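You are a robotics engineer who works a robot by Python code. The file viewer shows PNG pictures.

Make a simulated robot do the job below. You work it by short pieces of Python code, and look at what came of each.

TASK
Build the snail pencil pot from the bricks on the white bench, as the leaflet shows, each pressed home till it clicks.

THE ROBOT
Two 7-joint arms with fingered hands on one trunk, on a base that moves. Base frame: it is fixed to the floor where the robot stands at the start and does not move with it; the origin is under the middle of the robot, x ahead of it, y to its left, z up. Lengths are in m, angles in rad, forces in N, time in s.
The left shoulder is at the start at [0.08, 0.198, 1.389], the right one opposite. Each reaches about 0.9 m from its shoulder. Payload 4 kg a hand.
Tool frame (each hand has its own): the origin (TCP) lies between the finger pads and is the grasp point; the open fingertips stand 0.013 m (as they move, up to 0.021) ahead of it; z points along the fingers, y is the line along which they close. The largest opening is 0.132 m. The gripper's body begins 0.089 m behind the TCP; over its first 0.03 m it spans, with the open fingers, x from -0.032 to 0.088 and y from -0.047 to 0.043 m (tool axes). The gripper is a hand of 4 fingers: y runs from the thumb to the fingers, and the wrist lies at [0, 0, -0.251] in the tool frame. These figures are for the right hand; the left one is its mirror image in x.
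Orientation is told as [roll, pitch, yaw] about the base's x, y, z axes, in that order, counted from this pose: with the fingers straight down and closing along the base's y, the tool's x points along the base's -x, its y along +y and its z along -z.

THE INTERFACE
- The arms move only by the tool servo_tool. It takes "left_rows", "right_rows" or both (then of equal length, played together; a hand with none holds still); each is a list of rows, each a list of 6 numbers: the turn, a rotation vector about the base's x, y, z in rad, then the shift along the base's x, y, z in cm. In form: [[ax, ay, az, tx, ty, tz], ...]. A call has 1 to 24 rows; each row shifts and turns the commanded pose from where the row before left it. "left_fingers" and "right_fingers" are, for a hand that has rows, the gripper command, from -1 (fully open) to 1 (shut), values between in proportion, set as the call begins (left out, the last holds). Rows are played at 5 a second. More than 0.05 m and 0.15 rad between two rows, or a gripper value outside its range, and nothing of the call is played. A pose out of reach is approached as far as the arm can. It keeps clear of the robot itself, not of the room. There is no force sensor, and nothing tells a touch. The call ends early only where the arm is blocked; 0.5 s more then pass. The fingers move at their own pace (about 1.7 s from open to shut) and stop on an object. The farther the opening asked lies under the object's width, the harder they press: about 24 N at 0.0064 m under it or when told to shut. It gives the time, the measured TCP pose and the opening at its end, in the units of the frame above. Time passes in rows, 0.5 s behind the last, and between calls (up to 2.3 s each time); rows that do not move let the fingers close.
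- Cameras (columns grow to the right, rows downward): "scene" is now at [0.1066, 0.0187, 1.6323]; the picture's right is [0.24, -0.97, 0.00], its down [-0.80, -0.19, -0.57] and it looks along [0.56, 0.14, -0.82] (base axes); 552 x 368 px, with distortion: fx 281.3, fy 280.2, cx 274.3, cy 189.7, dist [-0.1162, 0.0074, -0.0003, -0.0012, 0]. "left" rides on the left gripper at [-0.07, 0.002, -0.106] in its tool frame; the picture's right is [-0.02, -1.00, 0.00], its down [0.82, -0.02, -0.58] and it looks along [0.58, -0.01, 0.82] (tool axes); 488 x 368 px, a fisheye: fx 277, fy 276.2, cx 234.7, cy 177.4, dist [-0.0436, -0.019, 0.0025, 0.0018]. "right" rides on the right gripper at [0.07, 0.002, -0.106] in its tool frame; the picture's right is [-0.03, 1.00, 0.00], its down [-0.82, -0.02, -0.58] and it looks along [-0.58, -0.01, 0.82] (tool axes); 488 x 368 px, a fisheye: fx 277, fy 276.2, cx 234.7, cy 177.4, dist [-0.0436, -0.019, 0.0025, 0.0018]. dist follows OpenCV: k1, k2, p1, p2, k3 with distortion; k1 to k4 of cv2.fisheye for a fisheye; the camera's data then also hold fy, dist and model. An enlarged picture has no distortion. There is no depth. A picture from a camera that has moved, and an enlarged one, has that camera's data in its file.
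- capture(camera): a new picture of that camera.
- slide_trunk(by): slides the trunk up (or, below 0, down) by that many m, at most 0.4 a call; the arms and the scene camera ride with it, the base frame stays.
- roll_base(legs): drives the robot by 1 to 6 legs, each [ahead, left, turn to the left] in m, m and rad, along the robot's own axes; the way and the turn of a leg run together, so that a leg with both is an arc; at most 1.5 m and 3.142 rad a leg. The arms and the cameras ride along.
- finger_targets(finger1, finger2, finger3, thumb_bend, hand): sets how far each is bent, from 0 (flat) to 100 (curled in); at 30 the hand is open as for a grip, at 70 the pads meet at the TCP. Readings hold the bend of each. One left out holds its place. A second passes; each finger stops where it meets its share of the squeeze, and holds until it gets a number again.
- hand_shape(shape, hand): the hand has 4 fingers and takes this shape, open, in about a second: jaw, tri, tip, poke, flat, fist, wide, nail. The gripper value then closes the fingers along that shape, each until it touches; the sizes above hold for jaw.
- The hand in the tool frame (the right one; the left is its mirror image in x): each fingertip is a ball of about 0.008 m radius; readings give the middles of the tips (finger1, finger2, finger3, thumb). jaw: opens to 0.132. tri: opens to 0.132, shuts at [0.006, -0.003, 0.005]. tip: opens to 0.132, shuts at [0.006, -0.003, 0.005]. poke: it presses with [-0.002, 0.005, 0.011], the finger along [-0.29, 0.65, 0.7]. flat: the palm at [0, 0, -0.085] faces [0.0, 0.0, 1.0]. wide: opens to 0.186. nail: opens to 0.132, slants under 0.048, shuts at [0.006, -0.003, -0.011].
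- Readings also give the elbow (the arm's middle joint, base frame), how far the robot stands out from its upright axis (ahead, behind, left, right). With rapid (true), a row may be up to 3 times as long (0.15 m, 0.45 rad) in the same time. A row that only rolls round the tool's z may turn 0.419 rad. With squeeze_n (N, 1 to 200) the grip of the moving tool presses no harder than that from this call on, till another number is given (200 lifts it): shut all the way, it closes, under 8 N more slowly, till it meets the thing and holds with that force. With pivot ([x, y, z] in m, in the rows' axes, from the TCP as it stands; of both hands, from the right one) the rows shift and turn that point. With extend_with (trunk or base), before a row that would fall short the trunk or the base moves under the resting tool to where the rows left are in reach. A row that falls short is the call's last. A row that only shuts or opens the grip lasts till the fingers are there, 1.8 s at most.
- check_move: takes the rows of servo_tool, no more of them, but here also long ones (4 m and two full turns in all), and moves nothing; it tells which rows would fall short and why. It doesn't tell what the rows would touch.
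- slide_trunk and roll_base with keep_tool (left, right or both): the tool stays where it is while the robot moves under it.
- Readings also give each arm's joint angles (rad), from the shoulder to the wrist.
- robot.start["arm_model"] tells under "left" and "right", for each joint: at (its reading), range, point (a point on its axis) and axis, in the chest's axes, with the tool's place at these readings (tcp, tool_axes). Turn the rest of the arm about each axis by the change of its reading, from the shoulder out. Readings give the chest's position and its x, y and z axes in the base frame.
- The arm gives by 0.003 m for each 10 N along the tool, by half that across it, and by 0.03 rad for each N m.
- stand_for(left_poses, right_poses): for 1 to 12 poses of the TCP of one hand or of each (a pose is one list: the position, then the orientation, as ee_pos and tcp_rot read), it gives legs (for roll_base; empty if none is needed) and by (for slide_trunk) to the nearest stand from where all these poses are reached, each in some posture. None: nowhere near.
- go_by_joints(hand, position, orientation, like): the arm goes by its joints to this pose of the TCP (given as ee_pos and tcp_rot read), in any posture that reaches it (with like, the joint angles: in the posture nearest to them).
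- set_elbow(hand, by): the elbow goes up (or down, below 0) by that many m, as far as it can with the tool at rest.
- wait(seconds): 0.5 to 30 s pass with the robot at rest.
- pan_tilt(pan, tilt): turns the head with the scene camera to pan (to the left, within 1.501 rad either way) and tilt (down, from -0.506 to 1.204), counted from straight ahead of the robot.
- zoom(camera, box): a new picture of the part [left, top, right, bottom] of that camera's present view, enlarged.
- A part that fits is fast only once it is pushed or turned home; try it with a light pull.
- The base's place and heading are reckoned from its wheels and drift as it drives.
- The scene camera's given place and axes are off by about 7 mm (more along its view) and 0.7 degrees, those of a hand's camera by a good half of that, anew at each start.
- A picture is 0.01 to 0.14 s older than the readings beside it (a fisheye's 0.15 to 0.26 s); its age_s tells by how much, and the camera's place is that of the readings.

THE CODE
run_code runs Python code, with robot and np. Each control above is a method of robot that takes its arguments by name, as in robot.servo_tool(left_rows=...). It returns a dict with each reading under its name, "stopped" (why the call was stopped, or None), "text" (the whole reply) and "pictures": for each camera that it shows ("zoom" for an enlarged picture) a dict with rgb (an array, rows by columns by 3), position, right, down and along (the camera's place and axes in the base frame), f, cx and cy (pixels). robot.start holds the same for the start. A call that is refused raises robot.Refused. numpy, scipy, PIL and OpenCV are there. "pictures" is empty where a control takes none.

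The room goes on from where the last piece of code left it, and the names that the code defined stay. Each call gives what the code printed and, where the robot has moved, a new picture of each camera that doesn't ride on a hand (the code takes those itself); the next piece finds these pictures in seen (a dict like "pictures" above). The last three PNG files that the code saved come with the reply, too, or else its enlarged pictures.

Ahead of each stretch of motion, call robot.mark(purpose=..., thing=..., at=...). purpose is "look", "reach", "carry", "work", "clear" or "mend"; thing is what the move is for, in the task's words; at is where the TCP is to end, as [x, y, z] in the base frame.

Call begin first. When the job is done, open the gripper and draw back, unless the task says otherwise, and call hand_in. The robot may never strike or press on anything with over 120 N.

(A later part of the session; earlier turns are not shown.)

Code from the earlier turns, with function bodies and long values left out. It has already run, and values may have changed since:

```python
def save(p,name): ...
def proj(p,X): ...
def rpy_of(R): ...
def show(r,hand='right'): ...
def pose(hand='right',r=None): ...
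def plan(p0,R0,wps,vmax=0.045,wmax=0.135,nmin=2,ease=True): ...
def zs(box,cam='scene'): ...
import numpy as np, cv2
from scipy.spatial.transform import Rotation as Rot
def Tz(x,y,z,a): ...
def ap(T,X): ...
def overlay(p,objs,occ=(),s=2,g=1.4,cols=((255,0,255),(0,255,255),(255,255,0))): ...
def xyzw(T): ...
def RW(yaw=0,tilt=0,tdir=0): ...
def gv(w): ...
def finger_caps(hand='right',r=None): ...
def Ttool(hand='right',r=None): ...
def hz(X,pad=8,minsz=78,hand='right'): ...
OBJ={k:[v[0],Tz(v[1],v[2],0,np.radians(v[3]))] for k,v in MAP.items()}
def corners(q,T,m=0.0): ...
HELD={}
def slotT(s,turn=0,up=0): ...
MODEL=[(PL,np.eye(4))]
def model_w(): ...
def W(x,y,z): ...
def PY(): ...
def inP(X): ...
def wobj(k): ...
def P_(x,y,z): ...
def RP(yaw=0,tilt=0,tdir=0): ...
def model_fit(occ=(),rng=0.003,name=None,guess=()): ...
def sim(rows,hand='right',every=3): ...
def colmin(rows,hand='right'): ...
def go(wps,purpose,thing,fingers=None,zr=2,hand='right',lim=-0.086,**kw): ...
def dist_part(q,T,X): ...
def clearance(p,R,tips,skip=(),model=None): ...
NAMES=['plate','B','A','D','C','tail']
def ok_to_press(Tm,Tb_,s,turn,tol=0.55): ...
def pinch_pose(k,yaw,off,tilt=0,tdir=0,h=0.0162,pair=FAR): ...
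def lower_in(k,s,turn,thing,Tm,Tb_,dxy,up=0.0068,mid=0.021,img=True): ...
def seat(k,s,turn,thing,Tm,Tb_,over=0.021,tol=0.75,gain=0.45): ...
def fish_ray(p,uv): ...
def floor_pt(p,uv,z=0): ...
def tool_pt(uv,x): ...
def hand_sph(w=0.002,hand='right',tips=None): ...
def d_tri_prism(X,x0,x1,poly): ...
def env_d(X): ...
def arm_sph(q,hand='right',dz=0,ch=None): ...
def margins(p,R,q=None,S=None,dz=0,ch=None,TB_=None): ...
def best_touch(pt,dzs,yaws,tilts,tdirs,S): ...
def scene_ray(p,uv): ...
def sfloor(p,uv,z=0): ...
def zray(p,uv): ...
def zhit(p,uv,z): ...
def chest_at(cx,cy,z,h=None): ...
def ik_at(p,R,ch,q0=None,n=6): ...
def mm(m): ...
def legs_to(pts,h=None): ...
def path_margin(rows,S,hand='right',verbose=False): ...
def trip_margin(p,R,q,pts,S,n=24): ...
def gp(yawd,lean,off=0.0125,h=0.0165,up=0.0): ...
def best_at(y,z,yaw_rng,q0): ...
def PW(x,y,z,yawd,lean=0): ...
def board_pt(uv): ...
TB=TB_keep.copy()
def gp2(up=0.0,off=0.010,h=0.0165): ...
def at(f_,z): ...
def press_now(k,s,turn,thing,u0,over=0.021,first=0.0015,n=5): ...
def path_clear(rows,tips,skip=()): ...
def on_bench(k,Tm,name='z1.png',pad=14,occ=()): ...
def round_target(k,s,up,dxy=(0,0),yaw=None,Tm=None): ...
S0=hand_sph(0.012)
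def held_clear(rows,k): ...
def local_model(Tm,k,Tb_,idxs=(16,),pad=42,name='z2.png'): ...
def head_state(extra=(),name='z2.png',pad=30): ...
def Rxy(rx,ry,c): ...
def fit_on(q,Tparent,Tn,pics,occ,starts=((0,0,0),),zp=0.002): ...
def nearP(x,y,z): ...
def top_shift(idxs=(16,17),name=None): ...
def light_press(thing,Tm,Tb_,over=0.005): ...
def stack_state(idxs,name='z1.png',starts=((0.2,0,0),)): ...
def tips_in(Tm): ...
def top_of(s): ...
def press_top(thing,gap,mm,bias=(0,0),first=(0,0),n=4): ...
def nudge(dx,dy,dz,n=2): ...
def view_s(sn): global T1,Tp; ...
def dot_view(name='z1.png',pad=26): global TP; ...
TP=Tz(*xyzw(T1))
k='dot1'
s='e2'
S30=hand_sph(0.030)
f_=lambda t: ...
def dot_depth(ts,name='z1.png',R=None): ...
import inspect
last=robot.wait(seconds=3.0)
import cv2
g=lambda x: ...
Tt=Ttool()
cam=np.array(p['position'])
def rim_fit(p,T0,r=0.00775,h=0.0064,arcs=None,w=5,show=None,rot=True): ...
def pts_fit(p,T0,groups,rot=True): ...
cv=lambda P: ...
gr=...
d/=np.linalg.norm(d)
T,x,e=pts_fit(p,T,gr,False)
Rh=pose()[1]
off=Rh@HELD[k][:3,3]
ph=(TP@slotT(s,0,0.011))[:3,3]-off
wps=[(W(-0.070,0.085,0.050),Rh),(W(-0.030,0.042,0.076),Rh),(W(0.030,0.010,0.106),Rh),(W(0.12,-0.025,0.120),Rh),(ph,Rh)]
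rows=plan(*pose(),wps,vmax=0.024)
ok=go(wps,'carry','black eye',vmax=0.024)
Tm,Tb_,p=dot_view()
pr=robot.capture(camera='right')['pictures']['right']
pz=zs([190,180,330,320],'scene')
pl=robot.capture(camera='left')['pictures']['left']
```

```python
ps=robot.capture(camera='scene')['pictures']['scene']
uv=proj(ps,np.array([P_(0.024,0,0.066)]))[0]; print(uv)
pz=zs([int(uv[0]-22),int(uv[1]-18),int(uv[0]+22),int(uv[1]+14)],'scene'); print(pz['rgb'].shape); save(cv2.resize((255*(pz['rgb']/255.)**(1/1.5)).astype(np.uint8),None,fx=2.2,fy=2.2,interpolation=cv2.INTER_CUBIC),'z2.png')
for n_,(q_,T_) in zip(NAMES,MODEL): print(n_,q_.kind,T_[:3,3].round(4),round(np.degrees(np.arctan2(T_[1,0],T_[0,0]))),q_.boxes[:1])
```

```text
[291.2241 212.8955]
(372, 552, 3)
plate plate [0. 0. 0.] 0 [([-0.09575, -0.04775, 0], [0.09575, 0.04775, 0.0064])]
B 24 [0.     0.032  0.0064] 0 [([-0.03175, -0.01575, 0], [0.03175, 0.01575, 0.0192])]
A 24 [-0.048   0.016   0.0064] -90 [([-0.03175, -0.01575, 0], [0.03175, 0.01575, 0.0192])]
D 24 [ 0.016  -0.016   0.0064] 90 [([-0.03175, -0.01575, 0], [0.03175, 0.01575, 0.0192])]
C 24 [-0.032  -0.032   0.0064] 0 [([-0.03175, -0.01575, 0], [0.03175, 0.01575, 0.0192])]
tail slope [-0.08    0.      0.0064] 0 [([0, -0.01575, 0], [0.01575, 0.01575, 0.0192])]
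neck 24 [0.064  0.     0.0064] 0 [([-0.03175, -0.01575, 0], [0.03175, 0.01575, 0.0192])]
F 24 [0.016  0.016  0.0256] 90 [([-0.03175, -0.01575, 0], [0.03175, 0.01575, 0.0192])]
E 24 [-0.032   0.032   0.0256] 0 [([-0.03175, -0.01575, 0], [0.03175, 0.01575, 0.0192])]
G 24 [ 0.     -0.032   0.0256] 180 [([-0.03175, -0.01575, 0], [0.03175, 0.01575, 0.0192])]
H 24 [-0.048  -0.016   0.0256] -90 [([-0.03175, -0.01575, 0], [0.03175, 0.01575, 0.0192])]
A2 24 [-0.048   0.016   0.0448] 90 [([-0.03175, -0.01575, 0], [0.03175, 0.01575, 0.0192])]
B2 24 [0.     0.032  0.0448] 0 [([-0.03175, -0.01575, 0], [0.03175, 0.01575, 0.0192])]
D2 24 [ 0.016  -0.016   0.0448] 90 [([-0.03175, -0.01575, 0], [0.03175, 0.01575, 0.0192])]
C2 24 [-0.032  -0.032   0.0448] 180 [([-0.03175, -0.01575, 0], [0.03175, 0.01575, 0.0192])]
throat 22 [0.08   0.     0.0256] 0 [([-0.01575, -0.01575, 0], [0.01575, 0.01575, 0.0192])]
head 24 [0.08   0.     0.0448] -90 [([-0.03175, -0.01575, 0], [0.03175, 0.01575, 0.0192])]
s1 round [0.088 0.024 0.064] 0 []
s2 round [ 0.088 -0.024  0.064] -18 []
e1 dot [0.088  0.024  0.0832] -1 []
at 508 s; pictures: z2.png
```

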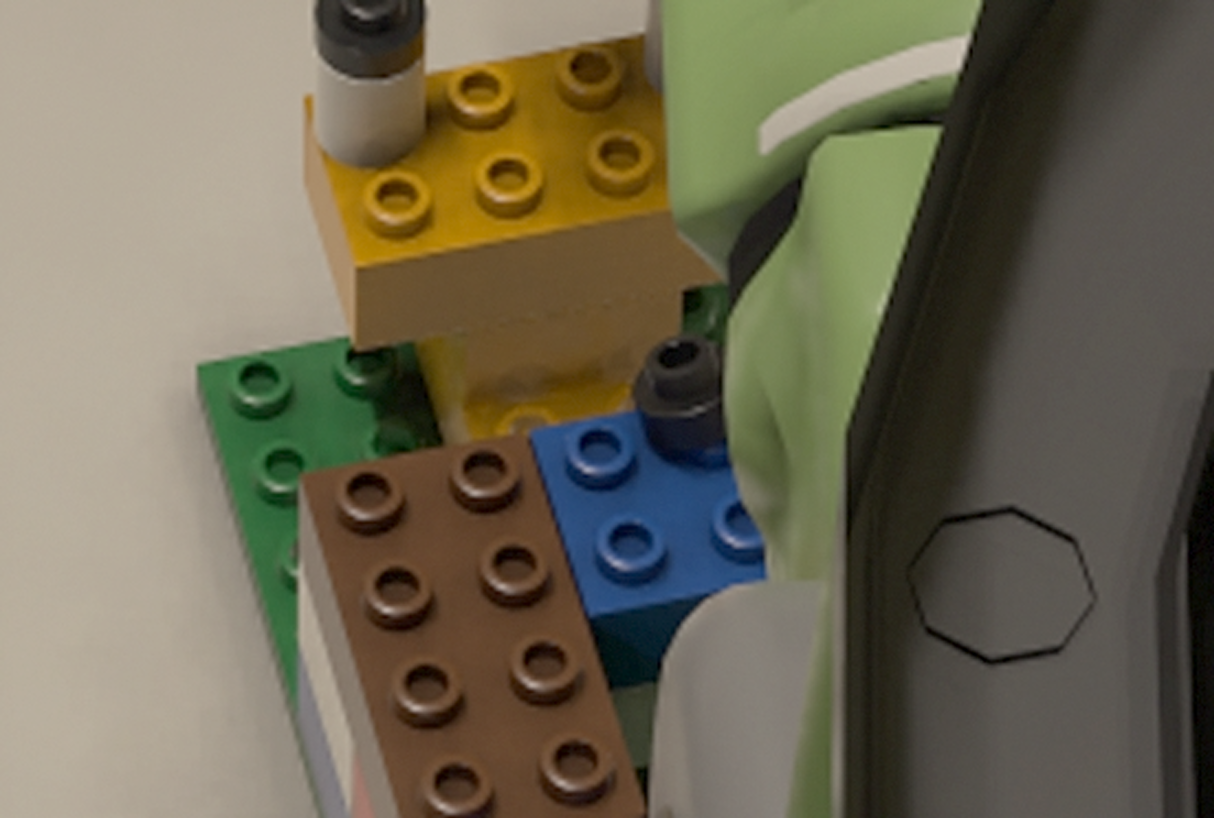

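```python
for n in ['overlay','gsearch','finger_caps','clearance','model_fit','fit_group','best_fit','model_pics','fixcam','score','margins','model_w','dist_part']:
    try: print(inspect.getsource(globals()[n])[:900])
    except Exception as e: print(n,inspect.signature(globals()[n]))
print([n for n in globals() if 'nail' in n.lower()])
ms=[(a_,TP@b_) for a_,b_ in MODEL]
save(overlay(pz,ms,g=1.5),'z1.png')
```

```text
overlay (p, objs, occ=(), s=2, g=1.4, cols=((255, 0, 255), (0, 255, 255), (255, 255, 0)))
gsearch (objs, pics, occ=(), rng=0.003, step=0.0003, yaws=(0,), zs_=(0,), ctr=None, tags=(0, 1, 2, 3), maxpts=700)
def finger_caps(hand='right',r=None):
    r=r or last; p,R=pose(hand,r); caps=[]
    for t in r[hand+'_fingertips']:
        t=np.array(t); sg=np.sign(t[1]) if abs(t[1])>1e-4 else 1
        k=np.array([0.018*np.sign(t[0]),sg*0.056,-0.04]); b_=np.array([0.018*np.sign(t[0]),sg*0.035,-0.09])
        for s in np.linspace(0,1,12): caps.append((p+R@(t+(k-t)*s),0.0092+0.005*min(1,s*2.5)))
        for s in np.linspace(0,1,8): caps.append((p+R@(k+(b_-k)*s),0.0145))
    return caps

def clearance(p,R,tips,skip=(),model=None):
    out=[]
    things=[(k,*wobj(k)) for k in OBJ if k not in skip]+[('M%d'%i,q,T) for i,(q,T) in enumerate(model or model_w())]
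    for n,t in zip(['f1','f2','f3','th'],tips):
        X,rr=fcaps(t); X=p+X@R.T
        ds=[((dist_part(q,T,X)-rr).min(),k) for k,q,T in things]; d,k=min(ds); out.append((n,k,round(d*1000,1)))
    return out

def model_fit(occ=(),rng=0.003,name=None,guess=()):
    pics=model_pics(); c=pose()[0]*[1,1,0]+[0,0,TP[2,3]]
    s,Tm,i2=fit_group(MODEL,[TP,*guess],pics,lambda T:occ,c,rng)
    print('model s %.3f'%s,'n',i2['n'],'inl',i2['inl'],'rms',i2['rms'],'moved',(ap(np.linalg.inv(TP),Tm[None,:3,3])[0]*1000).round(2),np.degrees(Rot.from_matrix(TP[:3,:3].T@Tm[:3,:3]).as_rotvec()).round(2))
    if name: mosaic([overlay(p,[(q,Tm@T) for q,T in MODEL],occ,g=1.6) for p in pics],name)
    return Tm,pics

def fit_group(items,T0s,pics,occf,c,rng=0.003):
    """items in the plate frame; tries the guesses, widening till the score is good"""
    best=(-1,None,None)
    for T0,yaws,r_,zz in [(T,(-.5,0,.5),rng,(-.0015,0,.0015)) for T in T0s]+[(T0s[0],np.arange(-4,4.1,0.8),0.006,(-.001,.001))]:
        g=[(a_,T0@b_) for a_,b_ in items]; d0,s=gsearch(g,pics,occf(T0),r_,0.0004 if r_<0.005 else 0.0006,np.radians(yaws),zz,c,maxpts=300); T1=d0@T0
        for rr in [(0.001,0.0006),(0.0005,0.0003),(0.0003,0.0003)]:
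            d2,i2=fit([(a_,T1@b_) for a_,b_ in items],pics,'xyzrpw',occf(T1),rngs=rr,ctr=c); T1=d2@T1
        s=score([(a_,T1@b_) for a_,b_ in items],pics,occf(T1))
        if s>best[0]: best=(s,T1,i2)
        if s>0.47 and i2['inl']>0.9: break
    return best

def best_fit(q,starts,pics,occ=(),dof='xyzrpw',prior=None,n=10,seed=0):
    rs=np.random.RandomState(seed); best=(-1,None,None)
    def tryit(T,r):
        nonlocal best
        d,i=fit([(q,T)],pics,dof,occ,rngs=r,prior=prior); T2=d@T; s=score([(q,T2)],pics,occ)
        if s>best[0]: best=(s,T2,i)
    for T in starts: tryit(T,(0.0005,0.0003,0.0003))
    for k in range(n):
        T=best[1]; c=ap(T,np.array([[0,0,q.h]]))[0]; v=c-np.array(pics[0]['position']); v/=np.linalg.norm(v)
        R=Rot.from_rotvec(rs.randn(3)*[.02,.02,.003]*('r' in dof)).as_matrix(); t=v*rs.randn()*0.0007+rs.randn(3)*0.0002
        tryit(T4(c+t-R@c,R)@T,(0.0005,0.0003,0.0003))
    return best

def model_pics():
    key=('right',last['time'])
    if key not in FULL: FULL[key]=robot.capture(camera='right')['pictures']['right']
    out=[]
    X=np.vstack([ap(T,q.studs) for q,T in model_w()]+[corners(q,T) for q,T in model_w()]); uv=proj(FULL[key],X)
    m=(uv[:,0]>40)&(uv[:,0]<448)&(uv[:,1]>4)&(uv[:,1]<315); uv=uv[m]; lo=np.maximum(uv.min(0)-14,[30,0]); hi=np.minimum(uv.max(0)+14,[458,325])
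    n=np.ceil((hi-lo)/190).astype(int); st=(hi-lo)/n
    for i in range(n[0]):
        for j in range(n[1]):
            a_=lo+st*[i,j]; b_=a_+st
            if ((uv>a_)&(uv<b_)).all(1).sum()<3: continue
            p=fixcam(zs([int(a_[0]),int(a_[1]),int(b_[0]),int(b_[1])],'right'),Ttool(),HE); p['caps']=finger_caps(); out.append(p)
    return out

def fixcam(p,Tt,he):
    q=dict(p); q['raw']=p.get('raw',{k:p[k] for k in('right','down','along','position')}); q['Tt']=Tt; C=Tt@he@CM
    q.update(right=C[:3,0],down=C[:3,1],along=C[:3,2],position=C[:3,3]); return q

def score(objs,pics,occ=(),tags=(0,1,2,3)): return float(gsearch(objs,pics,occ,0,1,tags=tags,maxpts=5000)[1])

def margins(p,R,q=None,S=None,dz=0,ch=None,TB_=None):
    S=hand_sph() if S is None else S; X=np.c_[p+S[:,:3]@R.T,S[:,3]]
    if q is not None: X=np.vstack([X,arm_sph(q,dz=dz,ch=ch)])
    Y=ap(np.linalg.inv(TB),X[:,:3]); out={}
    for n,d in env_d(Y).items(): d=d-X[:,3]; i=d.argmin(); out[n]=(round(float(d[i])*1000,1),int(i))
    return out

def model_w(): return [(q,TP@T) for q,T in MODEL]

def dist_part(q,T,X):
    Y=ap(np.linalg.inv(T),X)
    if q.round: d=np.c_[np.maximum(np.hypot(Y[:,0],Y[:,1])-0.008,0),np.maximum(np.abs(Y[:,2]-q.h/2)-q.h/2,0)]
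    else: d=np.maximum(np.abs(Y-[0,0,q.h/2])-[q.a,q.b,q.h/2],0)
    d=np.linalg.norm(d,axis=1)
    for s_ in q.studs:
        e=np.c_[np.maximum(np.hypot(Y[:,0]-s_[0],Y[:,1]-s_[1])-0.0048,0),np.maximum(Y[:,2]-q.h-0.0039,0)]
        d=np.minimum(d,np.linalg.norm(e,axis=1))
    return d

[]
at 508 s; pictures: z1.png
```

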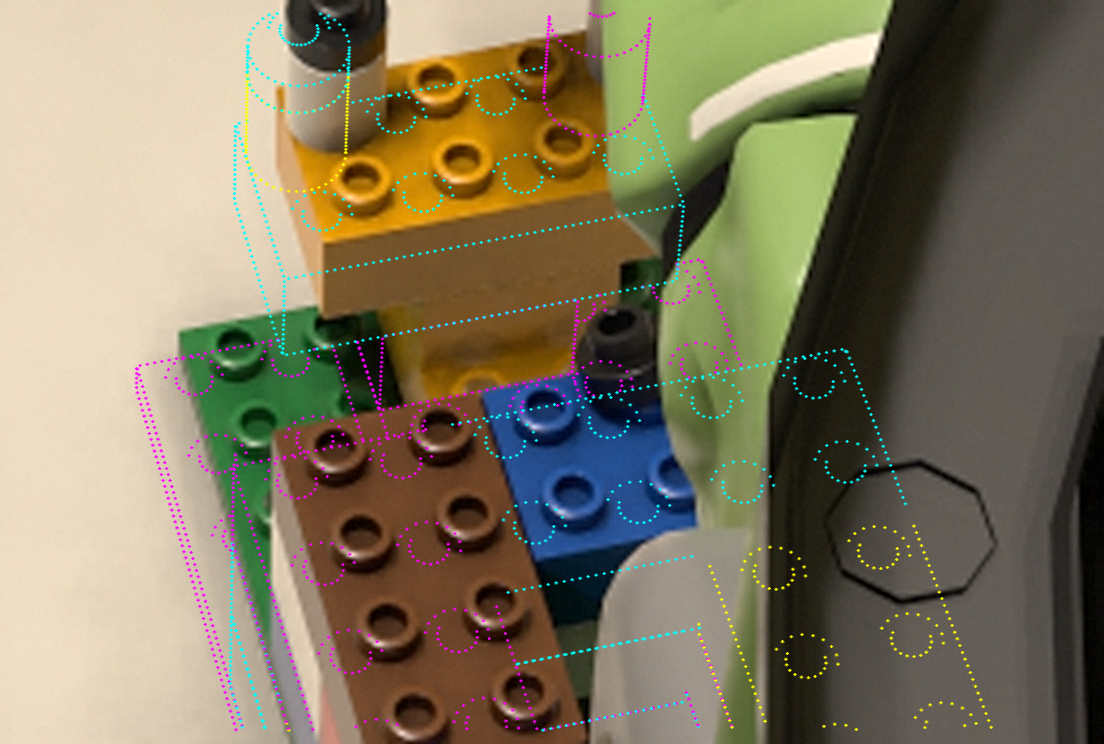

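```python
def ray_z(p,uv,z,Tm=None):
    Tm=TP if Tm is None else Tm
    d=np.array(p['along'])+(uv[0]-p['cx'])/p['f']*np.array(p['right'])+(uv[1]-p['cy'])/p['f']*np.array(p['down']); Ti=np.linalg.inv(Tm); o=ap(Ti,np.array([p['position']]))[0]; d=Ti[:3,:3]@d
    return o+d*(z-o[2])/d[2]
ref={(0.024,0.008):(545,410),(0.008,0.008):(573,494),(0.024,0.024):(440,431),(0.024,0.040):(336,451),(0.008,0.024):(466,515)}
of=np.mean([np.array(v)/2-proj(pz,np.array([P_(a,b,0.0679)]))[0] for (a,b),v in ref.items()],0); print(of,[ (np.array(v)/2-proj(pz,np.array([P_(a,b,0.0679)]))[0]-of).round(1) for (a,b),v in ref.items()])
for z in (0.0743,0.076,0.0782): print(z,ray_z(pz,np.array([617,322])/2-of,z).round(4))
pz2=dict(pz); pz2['cx']=pz['cx']+of[0]; pz2['cy']=pz['cy']+of[1]
X=ray_z(pz,np.array([617,322])/2-of,0.0782); Td=TP@Tz(X[0],X[1],0.0679,0)
im=overlay(pz2,[(OBJ[k][0],Td),ms[13]],g=1.7,s=4); save(np.array(im)[480:1050,950:1500],'z1.png')
pz3=zs([284,203,300,215],'scene'); save(cv2.resize((255*(pz3['rgb']/255.)**(1/1.9)).astype(np.uint8),None,fx=2,fy=2,interpolation=cv2.INTER_CUBIC),'z2.png')
```

```text
[ 19.8136 -15.5617] [array([0.5, 0. ]), array([ 0.2, -0.6]), array([-0. ,  0.5]), array([0.2, 0.4]), array([-0.9, -0.4])]
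0.0743 [ 0.0327 -0.0054  0.0743]
0.076 [ 0.0315 -0.005   0.076 ]
0.0782 [ 0.0299 -0.0045  0.0782]
at 508 s; pictures: z1.png, z2.png
```

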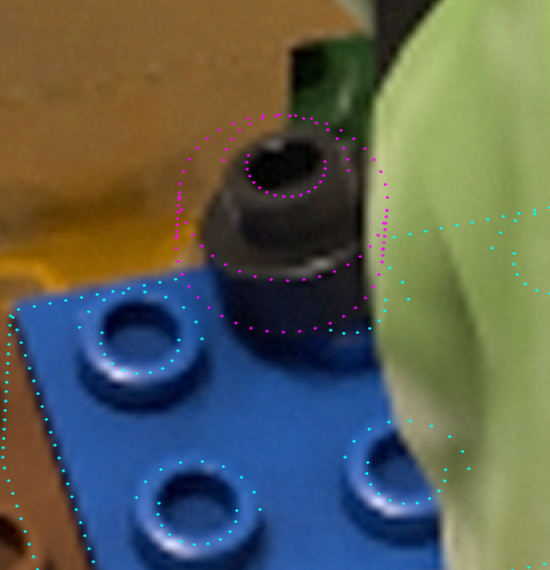

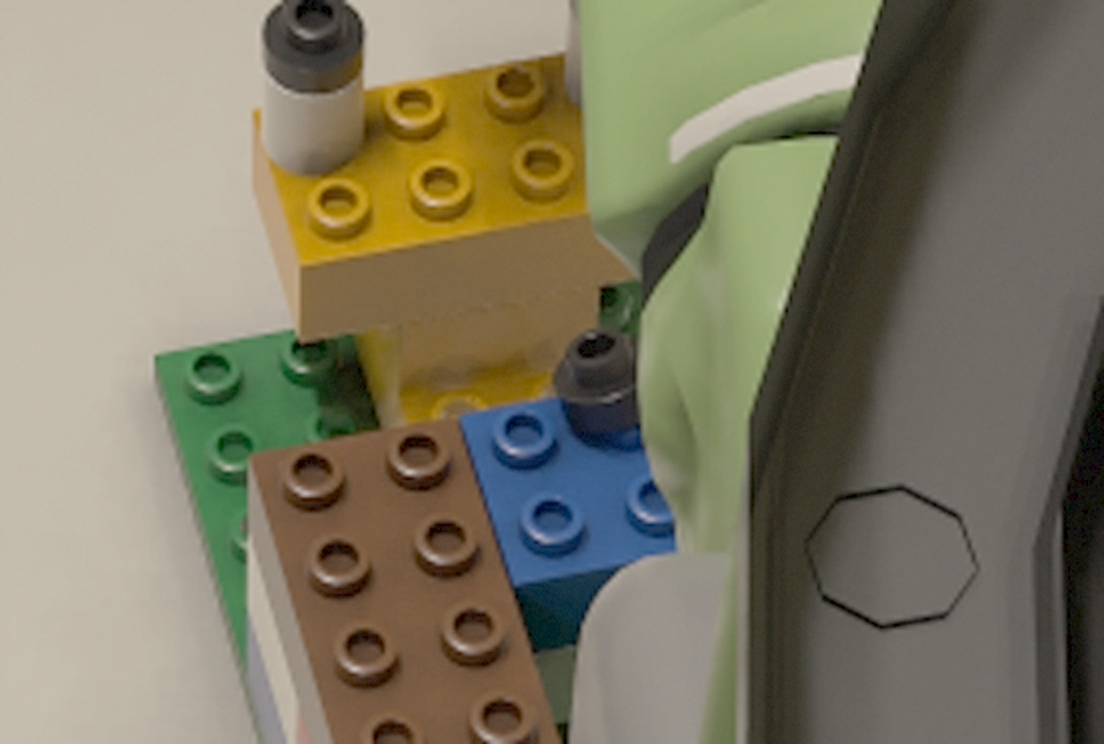

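```python
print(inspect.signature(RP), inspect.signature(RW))
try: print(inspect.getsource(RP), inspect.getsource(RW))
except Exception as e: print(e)
OBJ[k]=(OBJ[k][0],TP@Tz(0.027,-0.005,0.067,0))+tuple(OBJ[k][2:]) if isinstance(OBJ[k],tuple) else OBJ[k]
print(type(OBJ[k]),len(OBJ[k])); 
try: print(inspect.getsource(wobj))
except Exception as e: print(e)
print(np.degrees(rpy_of(pose()[1])),np.degrees(PY()))
```

```text
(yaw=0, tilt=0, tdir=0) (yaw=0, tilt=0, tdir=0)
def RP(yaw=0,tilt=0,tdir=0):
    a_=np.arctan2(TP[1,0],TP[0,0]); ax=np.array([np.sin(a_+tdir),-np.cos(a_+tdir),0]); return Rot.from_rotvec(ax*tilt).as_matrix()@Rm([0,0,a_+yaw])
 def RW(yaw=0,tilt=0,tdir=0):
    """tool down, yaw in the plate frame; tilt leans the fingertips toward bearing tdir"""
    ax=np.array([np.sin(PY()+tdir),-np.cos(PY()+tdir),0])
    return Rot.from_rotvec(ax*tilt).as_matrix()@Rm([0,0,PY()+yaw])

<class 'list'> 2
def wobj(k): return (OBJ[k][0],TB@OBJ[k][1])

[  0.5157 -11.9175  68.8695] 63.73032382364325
at 508 s; pictures: none, as the robot has not moved
```

```python
OBJ[k][1]=np.linalg.inv(TB)@TP@Tz(0.027,-0.005,0.067,0)
Rn=RP(0); wps=[(P_(0.075,-0.014,0.119),Rot.from_matrix([pose()[1],Rn]).mean().as_matrix()),(P_(0.033,-0.004,0.116),Rn)]
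rows=plan(*pose(),wps,vmax=0.03); print(path_margin(rows,S30),path_clear(rows,last['right_fingertips']))
tw=[[0.018,0.074,0.005],[-0.018,0.074,0.005],[-0.018,-0.074,0.005],[0.018,-0.074,0.005]]
print(clearance(*wps[-1],tw), margins(*wps[-1]))
ok=go(wps,'mend','black eye',vmax=0.03); print(ok)
if ok:
    last=robot.hand_shape(shape='nail',hand='right'); show(last,'right'); print(last['right_fingertips'])
    pr=robot.capture(camera='right')['pictures']['right']; save(cv2.resize((255*(pr['rgb']/255.)**(1/1.4)).astype(np.uint8),None,fx=2,fy=2,interpolation=cv2.INTER_CUBIC),'z1.png')
    p=hz(corners(*wobj(k)),pad=24); save(overlay(p,model_w(),g=2.0),'z2.png')
```

```text
(82.6, 0, {'board': (99.8, 81), 'gusset': (126.5, 20), 'wall': (82.6, 44), 'bench': (99.1, 36)}) (np.float64(12.5), 0, ('th', 'M18', np.float64(12.5)))
[('f1', 'M12', np.float64(42.3)), ('f2', 'M19', np.float64(47.3)), ('f3', 'M13', np.float64(51.1)), ('th', 'M13', np.float64(46.8))] {'board': (112.8, 56), 'gusset': (123.7, 8), 'wall': (104.8, 44), 'bench': (102.8, 0)}
rows 4 col 0.027 ikerr 0.0000 every row is in reach
t 510.5 pos [0.7667, 0.1342, 0.916] rot [-0.001, -0.004, 1.143] open 0.0001 q [0.855, 0.335, 0.281, 1.229, 2.285, 2.327, 0.531] elbow [0.5914, -0.1188, 1.1214] chest [0.3154, -0.39, 1.3946] stopped None
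True
t 511.4 pos [0.7667, 0.1337, 0.9159] rot [-0.001, -0.004, 1.143] open 0.1216 q [0.857, 0.333, 0.283, 1.229, 2.285, 2.327, 0.529] elbow [0.5891, -0.1229, 1.1216] chest [0.3153, -0.39, 1.3946] stopped None
[[0.0181, 0.0707, 0.0067], [-0.0184, 0.0694, 0.0071], [-0.0179, -0.0687, 0.008], [0.0193, -0.0696, 0.007]]
at 512 s; pictures: scene, z1.png, z2.png
```

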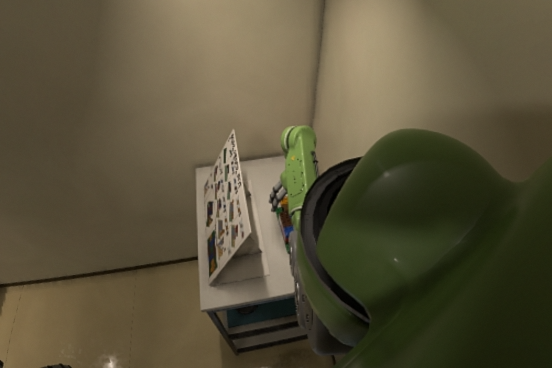

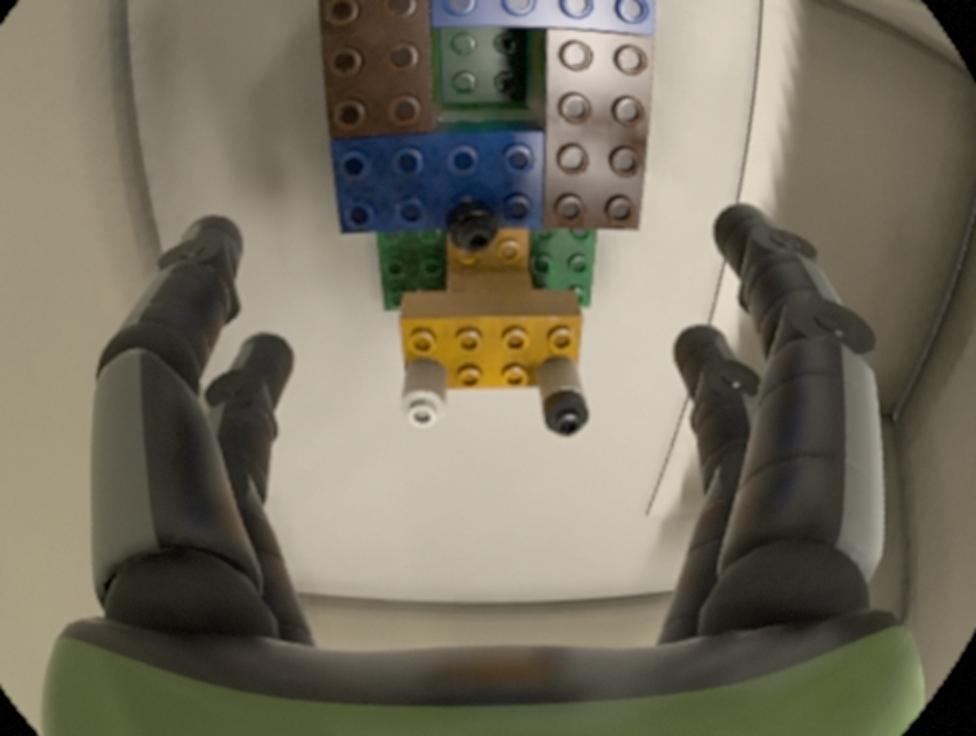

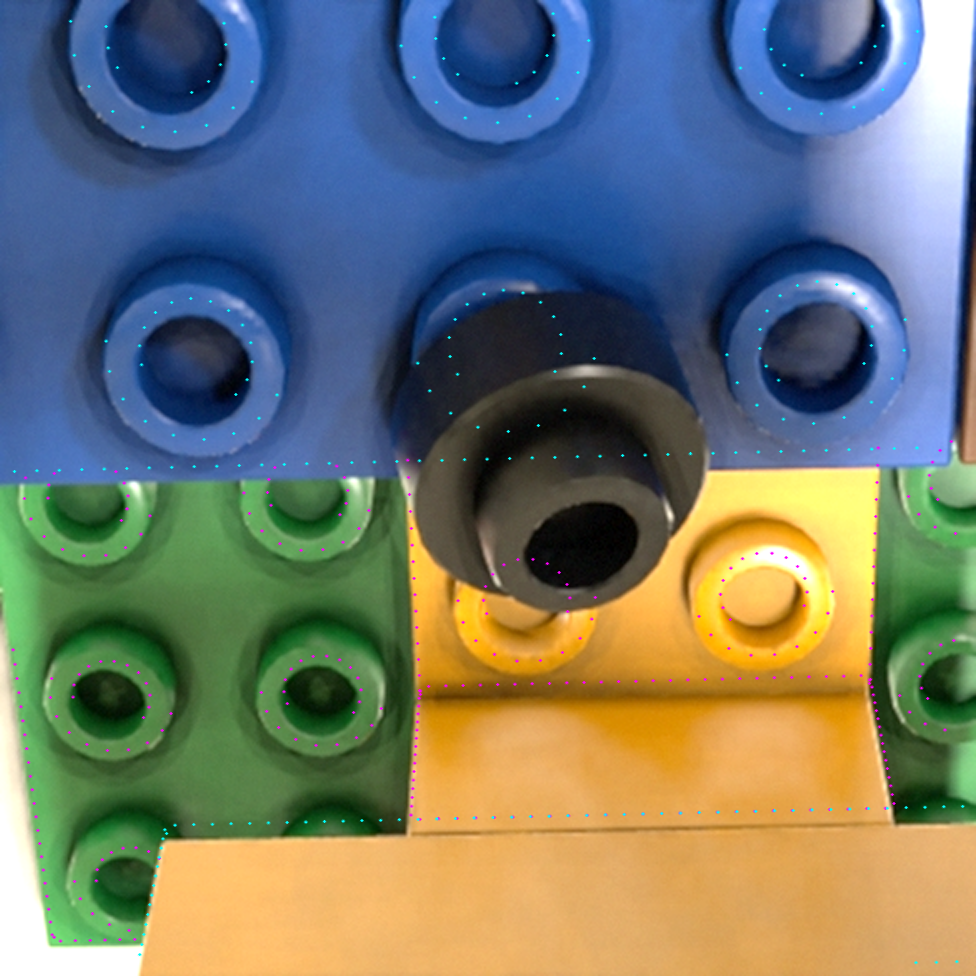

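```python
Tm,pics=model_fit([wobj(k)]); z=TP[2,3]; print(Tm[2,3]-z); TP=Tz(*xyzw(Tm)); TP[2,3]=z
c2=lambda P:(np.array(P,float)+0.5)/2-0.5
gr=[(0.0002,0.00774,c2([(560,292),(490,305),(430,350),(397,410),(620,300)])),
    (0.0062,0.00774,c2([(580,368),(500,390),(440,440),(416,490),(430,545),(480,588),(650,378),(700,425),(708,460),(690,515)])),
    (0.0101,0.00464,c2([(580,480),(520,505),(495,555),(520,595),(570,610),(630,590),(668,535),(645,490)]))]
T0=Tm@Tz(0.027,-0.006,0.067,0); T0[:3,:3]=Rot.from_rotvec(Tm[:3,:3]@[-0.15,0.3,0]).as_matrix()@Tm[:3,:3]
Td,x,e=pts_fit(p,T0,gr,True); E=np.linalg.inv(Tm)@Td; print(x.round(2),e.round(1)); print('foot',(E[:3,3]*1000).round(2),'axis',E[:3,2].round(3),'tilt',np.degrees(np.arccos(E[2,2])).round(1),'bearing',np.degrees(np.arctan2(E[1,2],E[0,2])).round(1))
print('stud top',(ap(E,np.array([[0,0,0.0103]]))*1000).round(2))
save(overlay(p,[(OBJ[k][0],Td)],g=2.0),'z1.png')
im=overlay(pz2,[(OBJ[k][0],Td)],g=1.7,s=4); save(np.array(im)[480:1050,950:1500],'z2.png')
```

```text
model s 0.528 n 2985 inl 0.95 rms 0.126 moved [0.56 0.16 0.9 ] [-0.08  0.12 -0.28]
0.0008996693619653939
[ 0.49 -0.08 -1.19 -3.48  3.82] [-0.6  0.8 -0.8 -0.3 -0.1  1.9  2.   1.2  1.2 -1.7  0.   1.5 -0.7 -1.  -1.2 -2.5 -1.1 -1.9 -1.5  1.5  1.5 -0.2 -2.2 -0.   0. ]
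foot [27.13 -6.47 65.81] axis [0.358 0.202 0.912] tilt 24.3 bearing 29.4
stud top [[30.82 -4.4  75.2 ]]
at 512 s; pictures: z1.png, z2.png
```

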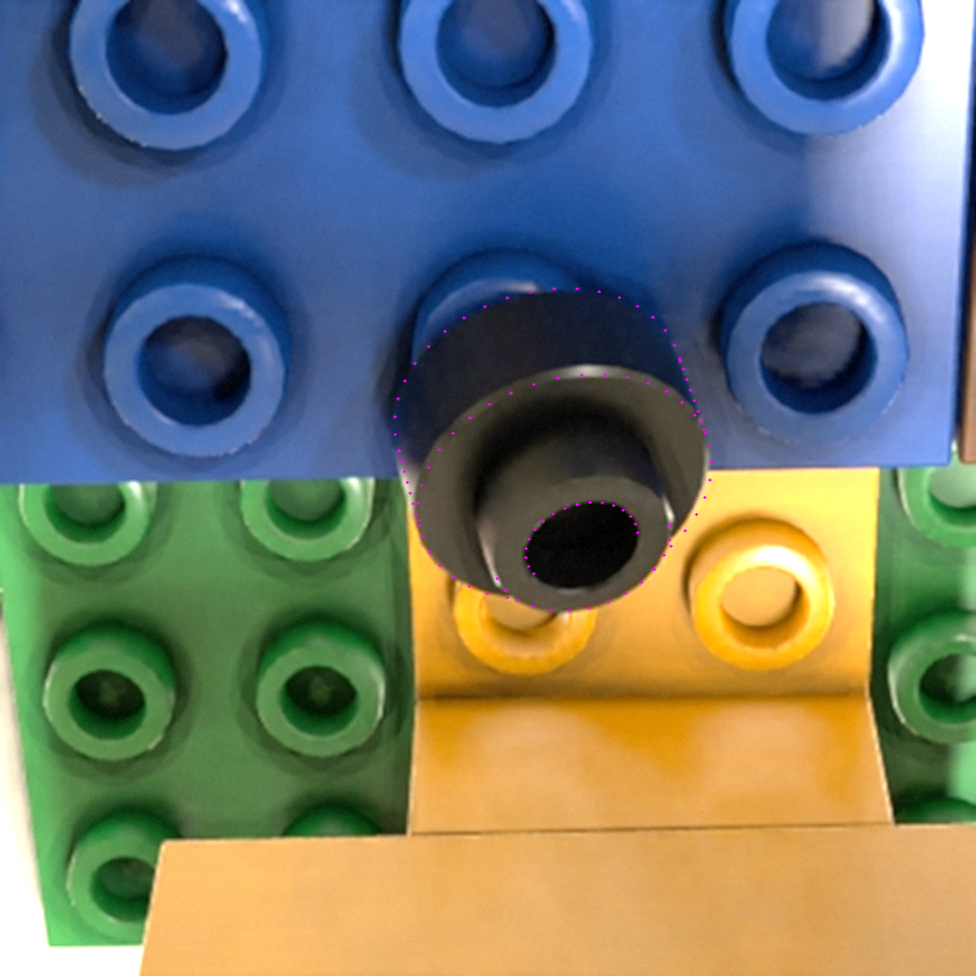

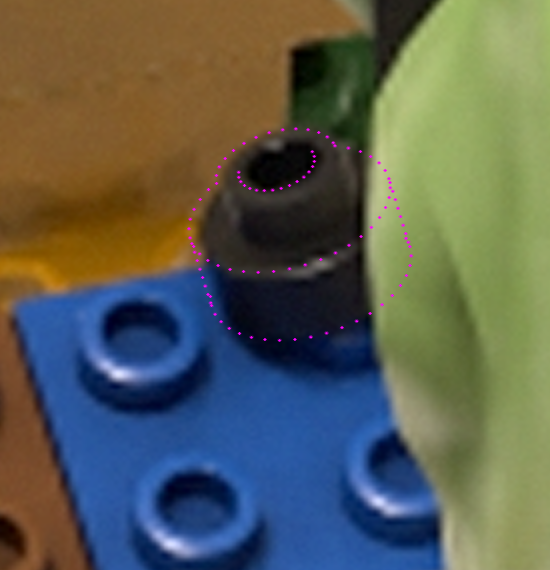

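```python
Td=Td.copy(); Td[:3,3]+=(np.array(p['position'])-Td[:3,3])/np.linalg.norm(np.array(p['position'])-Td[:3,3])*0.0008
ED=np.linalg.inv(Tm)@Td; print(ED[:3,3]*1000); OBJ[k][1]=np.linalg.inv(TB)@TP@ED
Rn=RP(np.radians(29)); cD=ap(TP@ED,np.array([[0,0,0.0028]]))[0]
pn=cD-Rn@np.array([0.006,-0.003,0]); pn[2]=TP[2,3]+0.100
wps=[(pn,Rn)]; rows=plan(*pose(),wps,vmax=0.006,wmax=0.08); print(len(rows),path_margin(rows,S0),path_clear(rows,last['right_fingertips']))
ok=go(wps,'mend','black eye',fingers=gv(0.028),vmax=0.006,wmax=0.08); print(ok,last['right_fingertips'])
pr=robot.capture(camera='right')['pictures']['right']; save(cv2.resize((255*(pr['rgb']/255.)**(1/1.6)).astype(np.uint8),None,fx=2,fy=2,interpolation=cv2.INTER_CUBIC),'z1.png')
tp=pose()[0]+np.array(last['right_fingertips'])[[0,3]]@pose()[1].T
p=hz(tp,pad=40); save(cv2.resize((255*(p['rgb']/255.)**(1/2.0)).astype(np.uint8),None,fx=2,fy=2,interpolation=cv2.INTER_CUBIC),'z2.png')
```

```text
[26.8367 -6.4671 66.554 ]
8 (87.7, 7, {'board': (87.7, 84), 'gusset': (114.8, 85), 'wall': (104.8, 44), 'bench': (86.8, 12)}) (np.float64(14.5), 7, ('f3', 'M18', np.float64(14.5)))
rows 8 col 0.026 ikerr 0.0000 every row is in reach
t 514.1 pos [0.762, 0.1351, 0.8982] rot [0.002, 0.002, 1.646] open 0.0283 q [0.848, 0.328, 0.29, 1.173, 2.339, 2.243, 0.089] elbow [0.5874, -0.119, 1.1217] chest [0.3153, -0.39, 1.3946] stopped None
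True [[0.0184, 0.0213, -0.0114], [-0.0182, 0.0206, -0.0115], [-0.0171, -0.0223, -0.0105], [0.0174, -0.0223, -0.0111]]
at 514 s; pictures: scene, z1.png, z2.png
```

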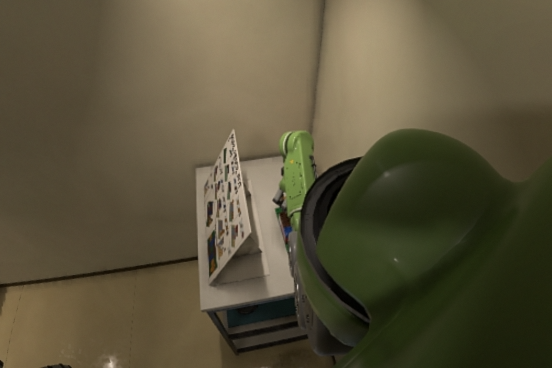

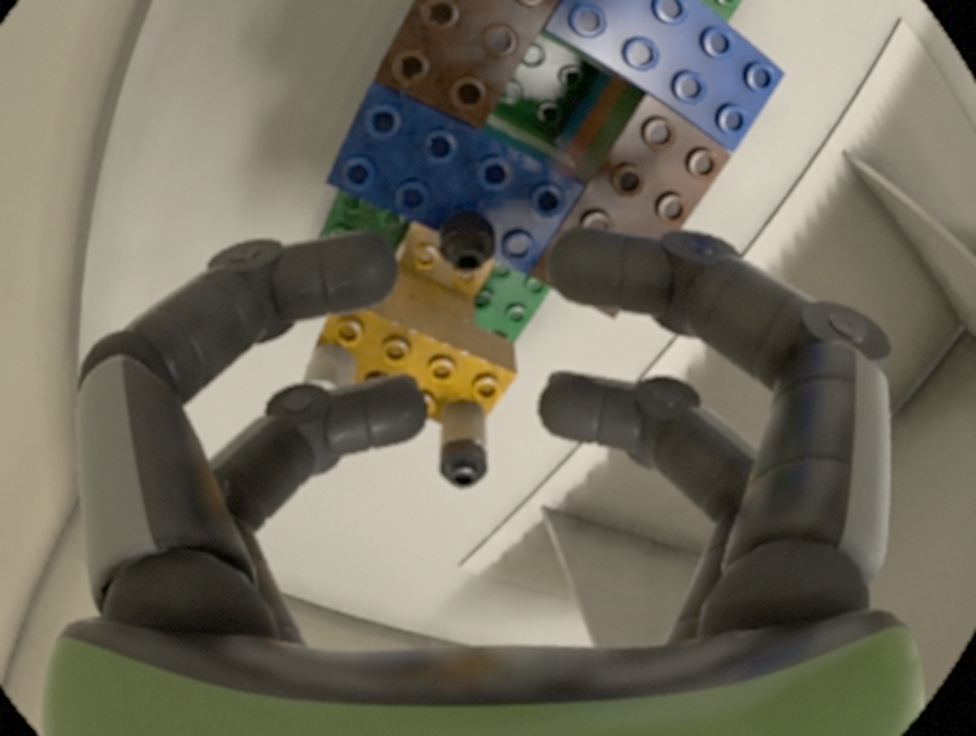

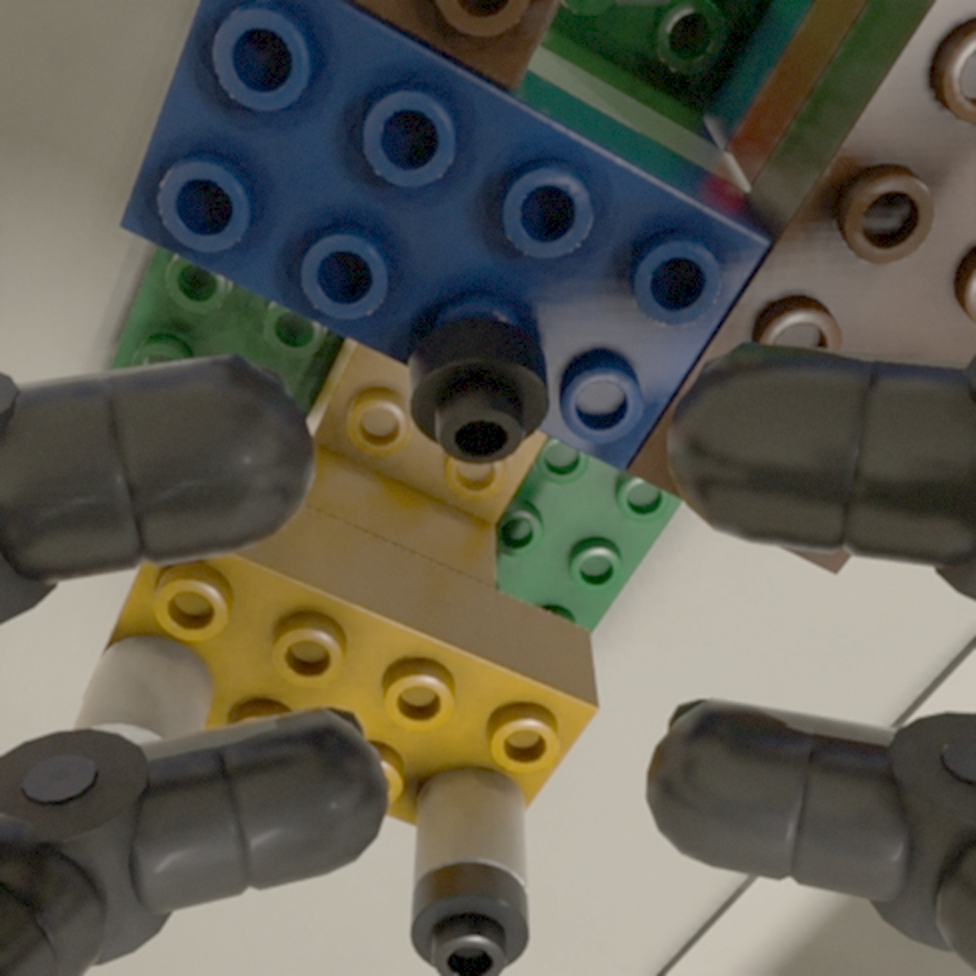

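```python
tips=np.array(last['right_fingertips']); Tt=Ttool(); ims=[]
for j in (2,1,3,0):
    X=ap(Tt,tips[[j]]); pp=hz(X,pad=20,minsz=40); im=cv2.resize((255*np.clip(pp['rgb']/170.,0,1)**(1/1.8)).astype(np.uint8),(600,452)); sc=600/pp['rgb'].shape[1]; im=cv2.resize((255*np.clip(pp['rgb']/170.,0,1)**(1/1.8)).astype(np.uint8),None,fx=sc,fy=sc)
    u=proj(pp,X)[0]*sc; cv2.circle(im,(int(u[0]),int(u[1])),3,(255,0,255),-1)
    sg=-np.sign(tips[j,1])
    for dy in (0,2,4,6,8):
        for dx in (-4,0,4):
            u=proj(pp,ap(Tt,tips[[j]]+np.array([dx,sg*dy,8.5])/1000))[0]*sc; cv2.circle(im,(int(u[0]),int(u[1])),2,(0,255,255) if dx==0 else (255,255,0),-1)
    ims.append(im); print(im.shape)
h=min(i.shape[0] for i in ims); save(np.vstack([np.hstack([ims[0][:h],ims[1][:h]]),np.hstack([ims[2][:h],ims[3][:h]])]),'z1.png')
ps=robot.capture(camera='scene')['pictures']['scene']; uv=proj(ps,np.array([pose()[0]]))[0]; print(uv)
pz4=zs([int(uv[0]-30),int(uv[1]-25),int(uv[0]+30),int(uv[1]+20)],'scene'); save(cv2.resize((255*(pz4['rgb']/255.)**(1/1.8)).astype(np.uint8),None,fx=2,fy=2,interpolation=cv2.INTER_CUBIC),'z2.png')
```

```text
(600, 600, 3)
(600, 600, 3)
(600, 600, 3)
(600, 600, 3)
[290.8957 205.2878]
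at 514 s; pictures: z1.png, z2.png
```

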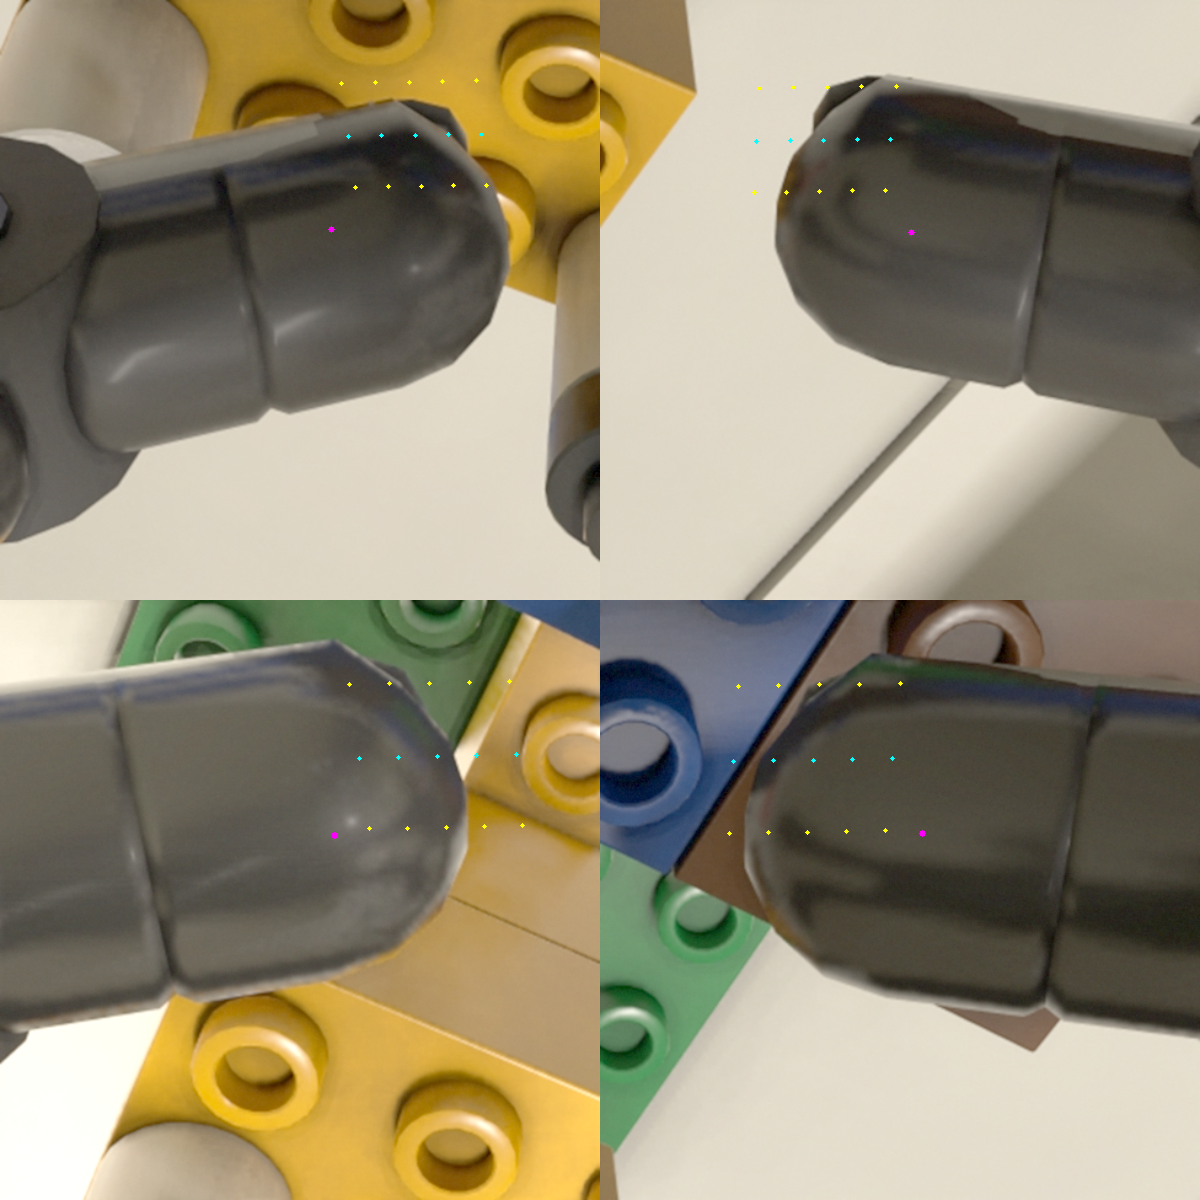

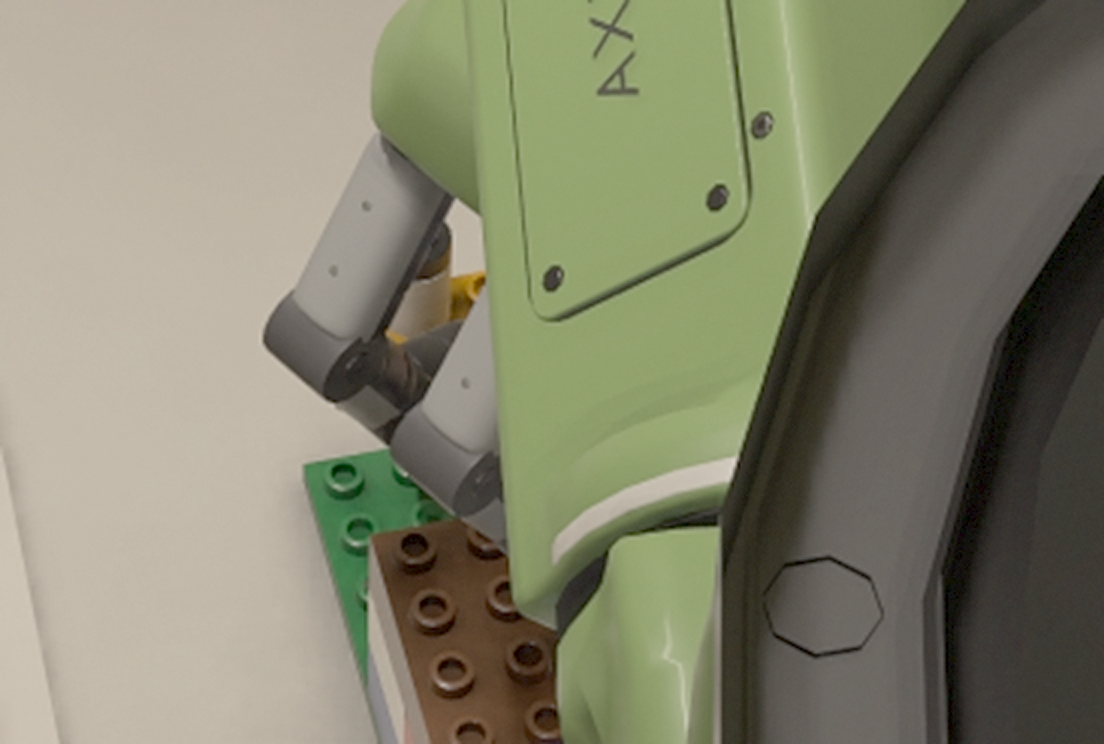

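```python
def nail_caps(t):
    t=np.array(t); sg=np.sign(t[1]); a=t+[0,sg*0.023,-0.007]; b=np.array([t[0],sg*max(0.056,abs(t[1])+0.043),-0.041]); c=np.array([t[0],sg*0.036,-0.09]); X=[];r=[]
    for s_ in np.linspace(0,1,8): X.append(t+(a-t)*s_); r.append(0.008+0.0025*s_)
    for s_ in np.linspace(0,1,8): X.append(a+(b-a)*s_); r.append(0.0105+0.003*s_)
    for s_ in np.linspace(0,1,6): X.append(b+(c-b)*s_); r.append(0.0135)
    return np.array(X),np.array(r)
def nclear(p_,R_,tips):
    out=[]
    for n,t in zip(['f1','f2','f3','th'],tips):
        X,rr=nail_caps(t); X=p_+X@R_.T; d,j=min(((dist_part(a_,b_,X)-rr).min(),j) for j,(a_,b_) in enumerate(model_w())); out.append((n,NAMES[j],round(float(d)*1000,1)))
    return out
def npath(rows,tips):
    p_,R_=pose(); w=(999,)
    for i,r in enumerate(rows):
        for u in range(3):
            p_=p_+np.array(r[3:])/300; R_=Rot.from_rotvec(np.array(r[:3])/3).as_matrix()@R_; c=min(nclear(p_,R_,tips),key=lambda c:c[2])
            if c[2]<w[0]: w=(c[2],i,c)
    return w
def finger_caps_nail(hand='right',r=None):
    r=r or last; p_,R_=pose(hand,r); caps=[]
    for t in r[hand+'_fingertips']:
        X,rr=nail_caps(t); caps+=[(p_+R_@x,a+0.0015) for x,a in zip(X,rr)]
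    return caps
finger_caps_jaw=finger_caps; finger_caps=finger_caps_nail
FAR=np.array([-0.0177,0.0003,-0.011])
def pick_pose(h,phi=6,T=None):
    T=TP@ED if T is None else T; ax=T[:3,2]; y=np.cross([0,0,1],ax); y/=np.linalg.norm(y); y=Rot.from_rotvec(ax*np.radians(phi)).apply(y); z=-ax; R=np.c_[np.cross(y,z),y,z]
    return T[:3,3]+ax*h/1000-R@FAR,R
tips=np.array(last['right_fingertips']); tc=tips.copy(); tc[:,1]=np.sign(tc[:,1])*0.0125
for phi in (0,8,16):
    p1,R1=pick_pose(11.3,phi); print(phi,inP(p1).round(4),nclear(p1,R1,tips),nclear(p1,R1,tc),margins(p1,R1))
p1,R1=pick_pose(21,8); wps=[(p1,R1)]; rows=plan(*pose(),wps,vmax=0.012,wmax=0.09); print(len(rows),npath(rows,tips),path_margin(rows,S30)); sim(rows)
Tm,pics=model_fit([wobj(k)]); p=hz(corners(*wobj(k)),pad=24); save(overlay(p,[(OBJ[k][0],Tm@ED)],g=2.0),'z1.png')
```

```text
0 [ 0.1085 -0.0318  0.0739] [('f1', 'D2', 19.1), ('f2', 'D2', 1.3), ('f3', 'D2', 7.3), ('th', 'D2', 15.5)] [('f1', 'D2', 17.1), ('f2', 'D2', 1.2), ('f3', 'D2', 5.2), ('th', 'D2', 15.6)] {'board': (67.3, 67), 'gusset': (98.2, 67), 'wall': (101.5, 44), 'bench': (54.0, 12)}
8 [ 0.1099 -0.0338  0.0738] [('f1', 'D2', 19.4), ('f2', 'D2', 2.5), ('f3', 'head', 7.8), ('th', 'D2', 14.0)] [('f1', 'C2', 17.5), ('f2', 'D2', 1.9), ('f3', 'D2', 5.4), ('th', 'D2', 14.8)] {'board': (69.2, 67), 'gusset': (99.1, 67), 'wall': (100.8, 44), 'bench': (53.4, 24)}
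16 [ 0.1116 -0.0356  0.0736] [('f1', 'C2', 18.7), ('f2', 'D2', 3.8), ('f3', 's2', 1.5), ('th', 'D2', 12.4)] [('f1', 'C2', 17.3), ('f2', 'D2', 2.6), ('f3', 's2', 1.6), ('th', 'D2', 13.6)] {'board': (70.8, 67), 'gusset': (99.6, 67), 'wall': (100.7, 62), 'bench': (52.9, 24)}
7 (9.6, 6, ('f3', 's2', 9.6)) (70.4, 6, {'board': (70.4, 67), 'gusset': (97.6, 85), 'wall': (99.3, 44), 'bench': (61.5, 24)})
0 [ 0.125 -0.017  0.098] wrist [ 0.134 -0.013  0.348] [0.84 0.35 0.29 1.13 2.3  2.27 0.07] 0.0 0.0 col 0.029
3 [ 0.118 -0.026  0.089] wrist [0.174 0.006 0.332] [ 0.79  0.52  0.23  0.88  2.13  2.33 -0.02] 0.0 0.0 col 0.049
6 [ 0.113 -0.032  0.083] wrist [0.202 0.022 0.311] [ 0.76  0.72  0.11  0.64  2.07  2.28 -0.01] 0.0 0.0 col 0.070
model s 0.540 n 2233 inl 0.95 rms 0.125 moved [-1.06  0.89  0.61] [ 0.01  0.1  -0.06]
at 514 s; pictures: z1.png
```

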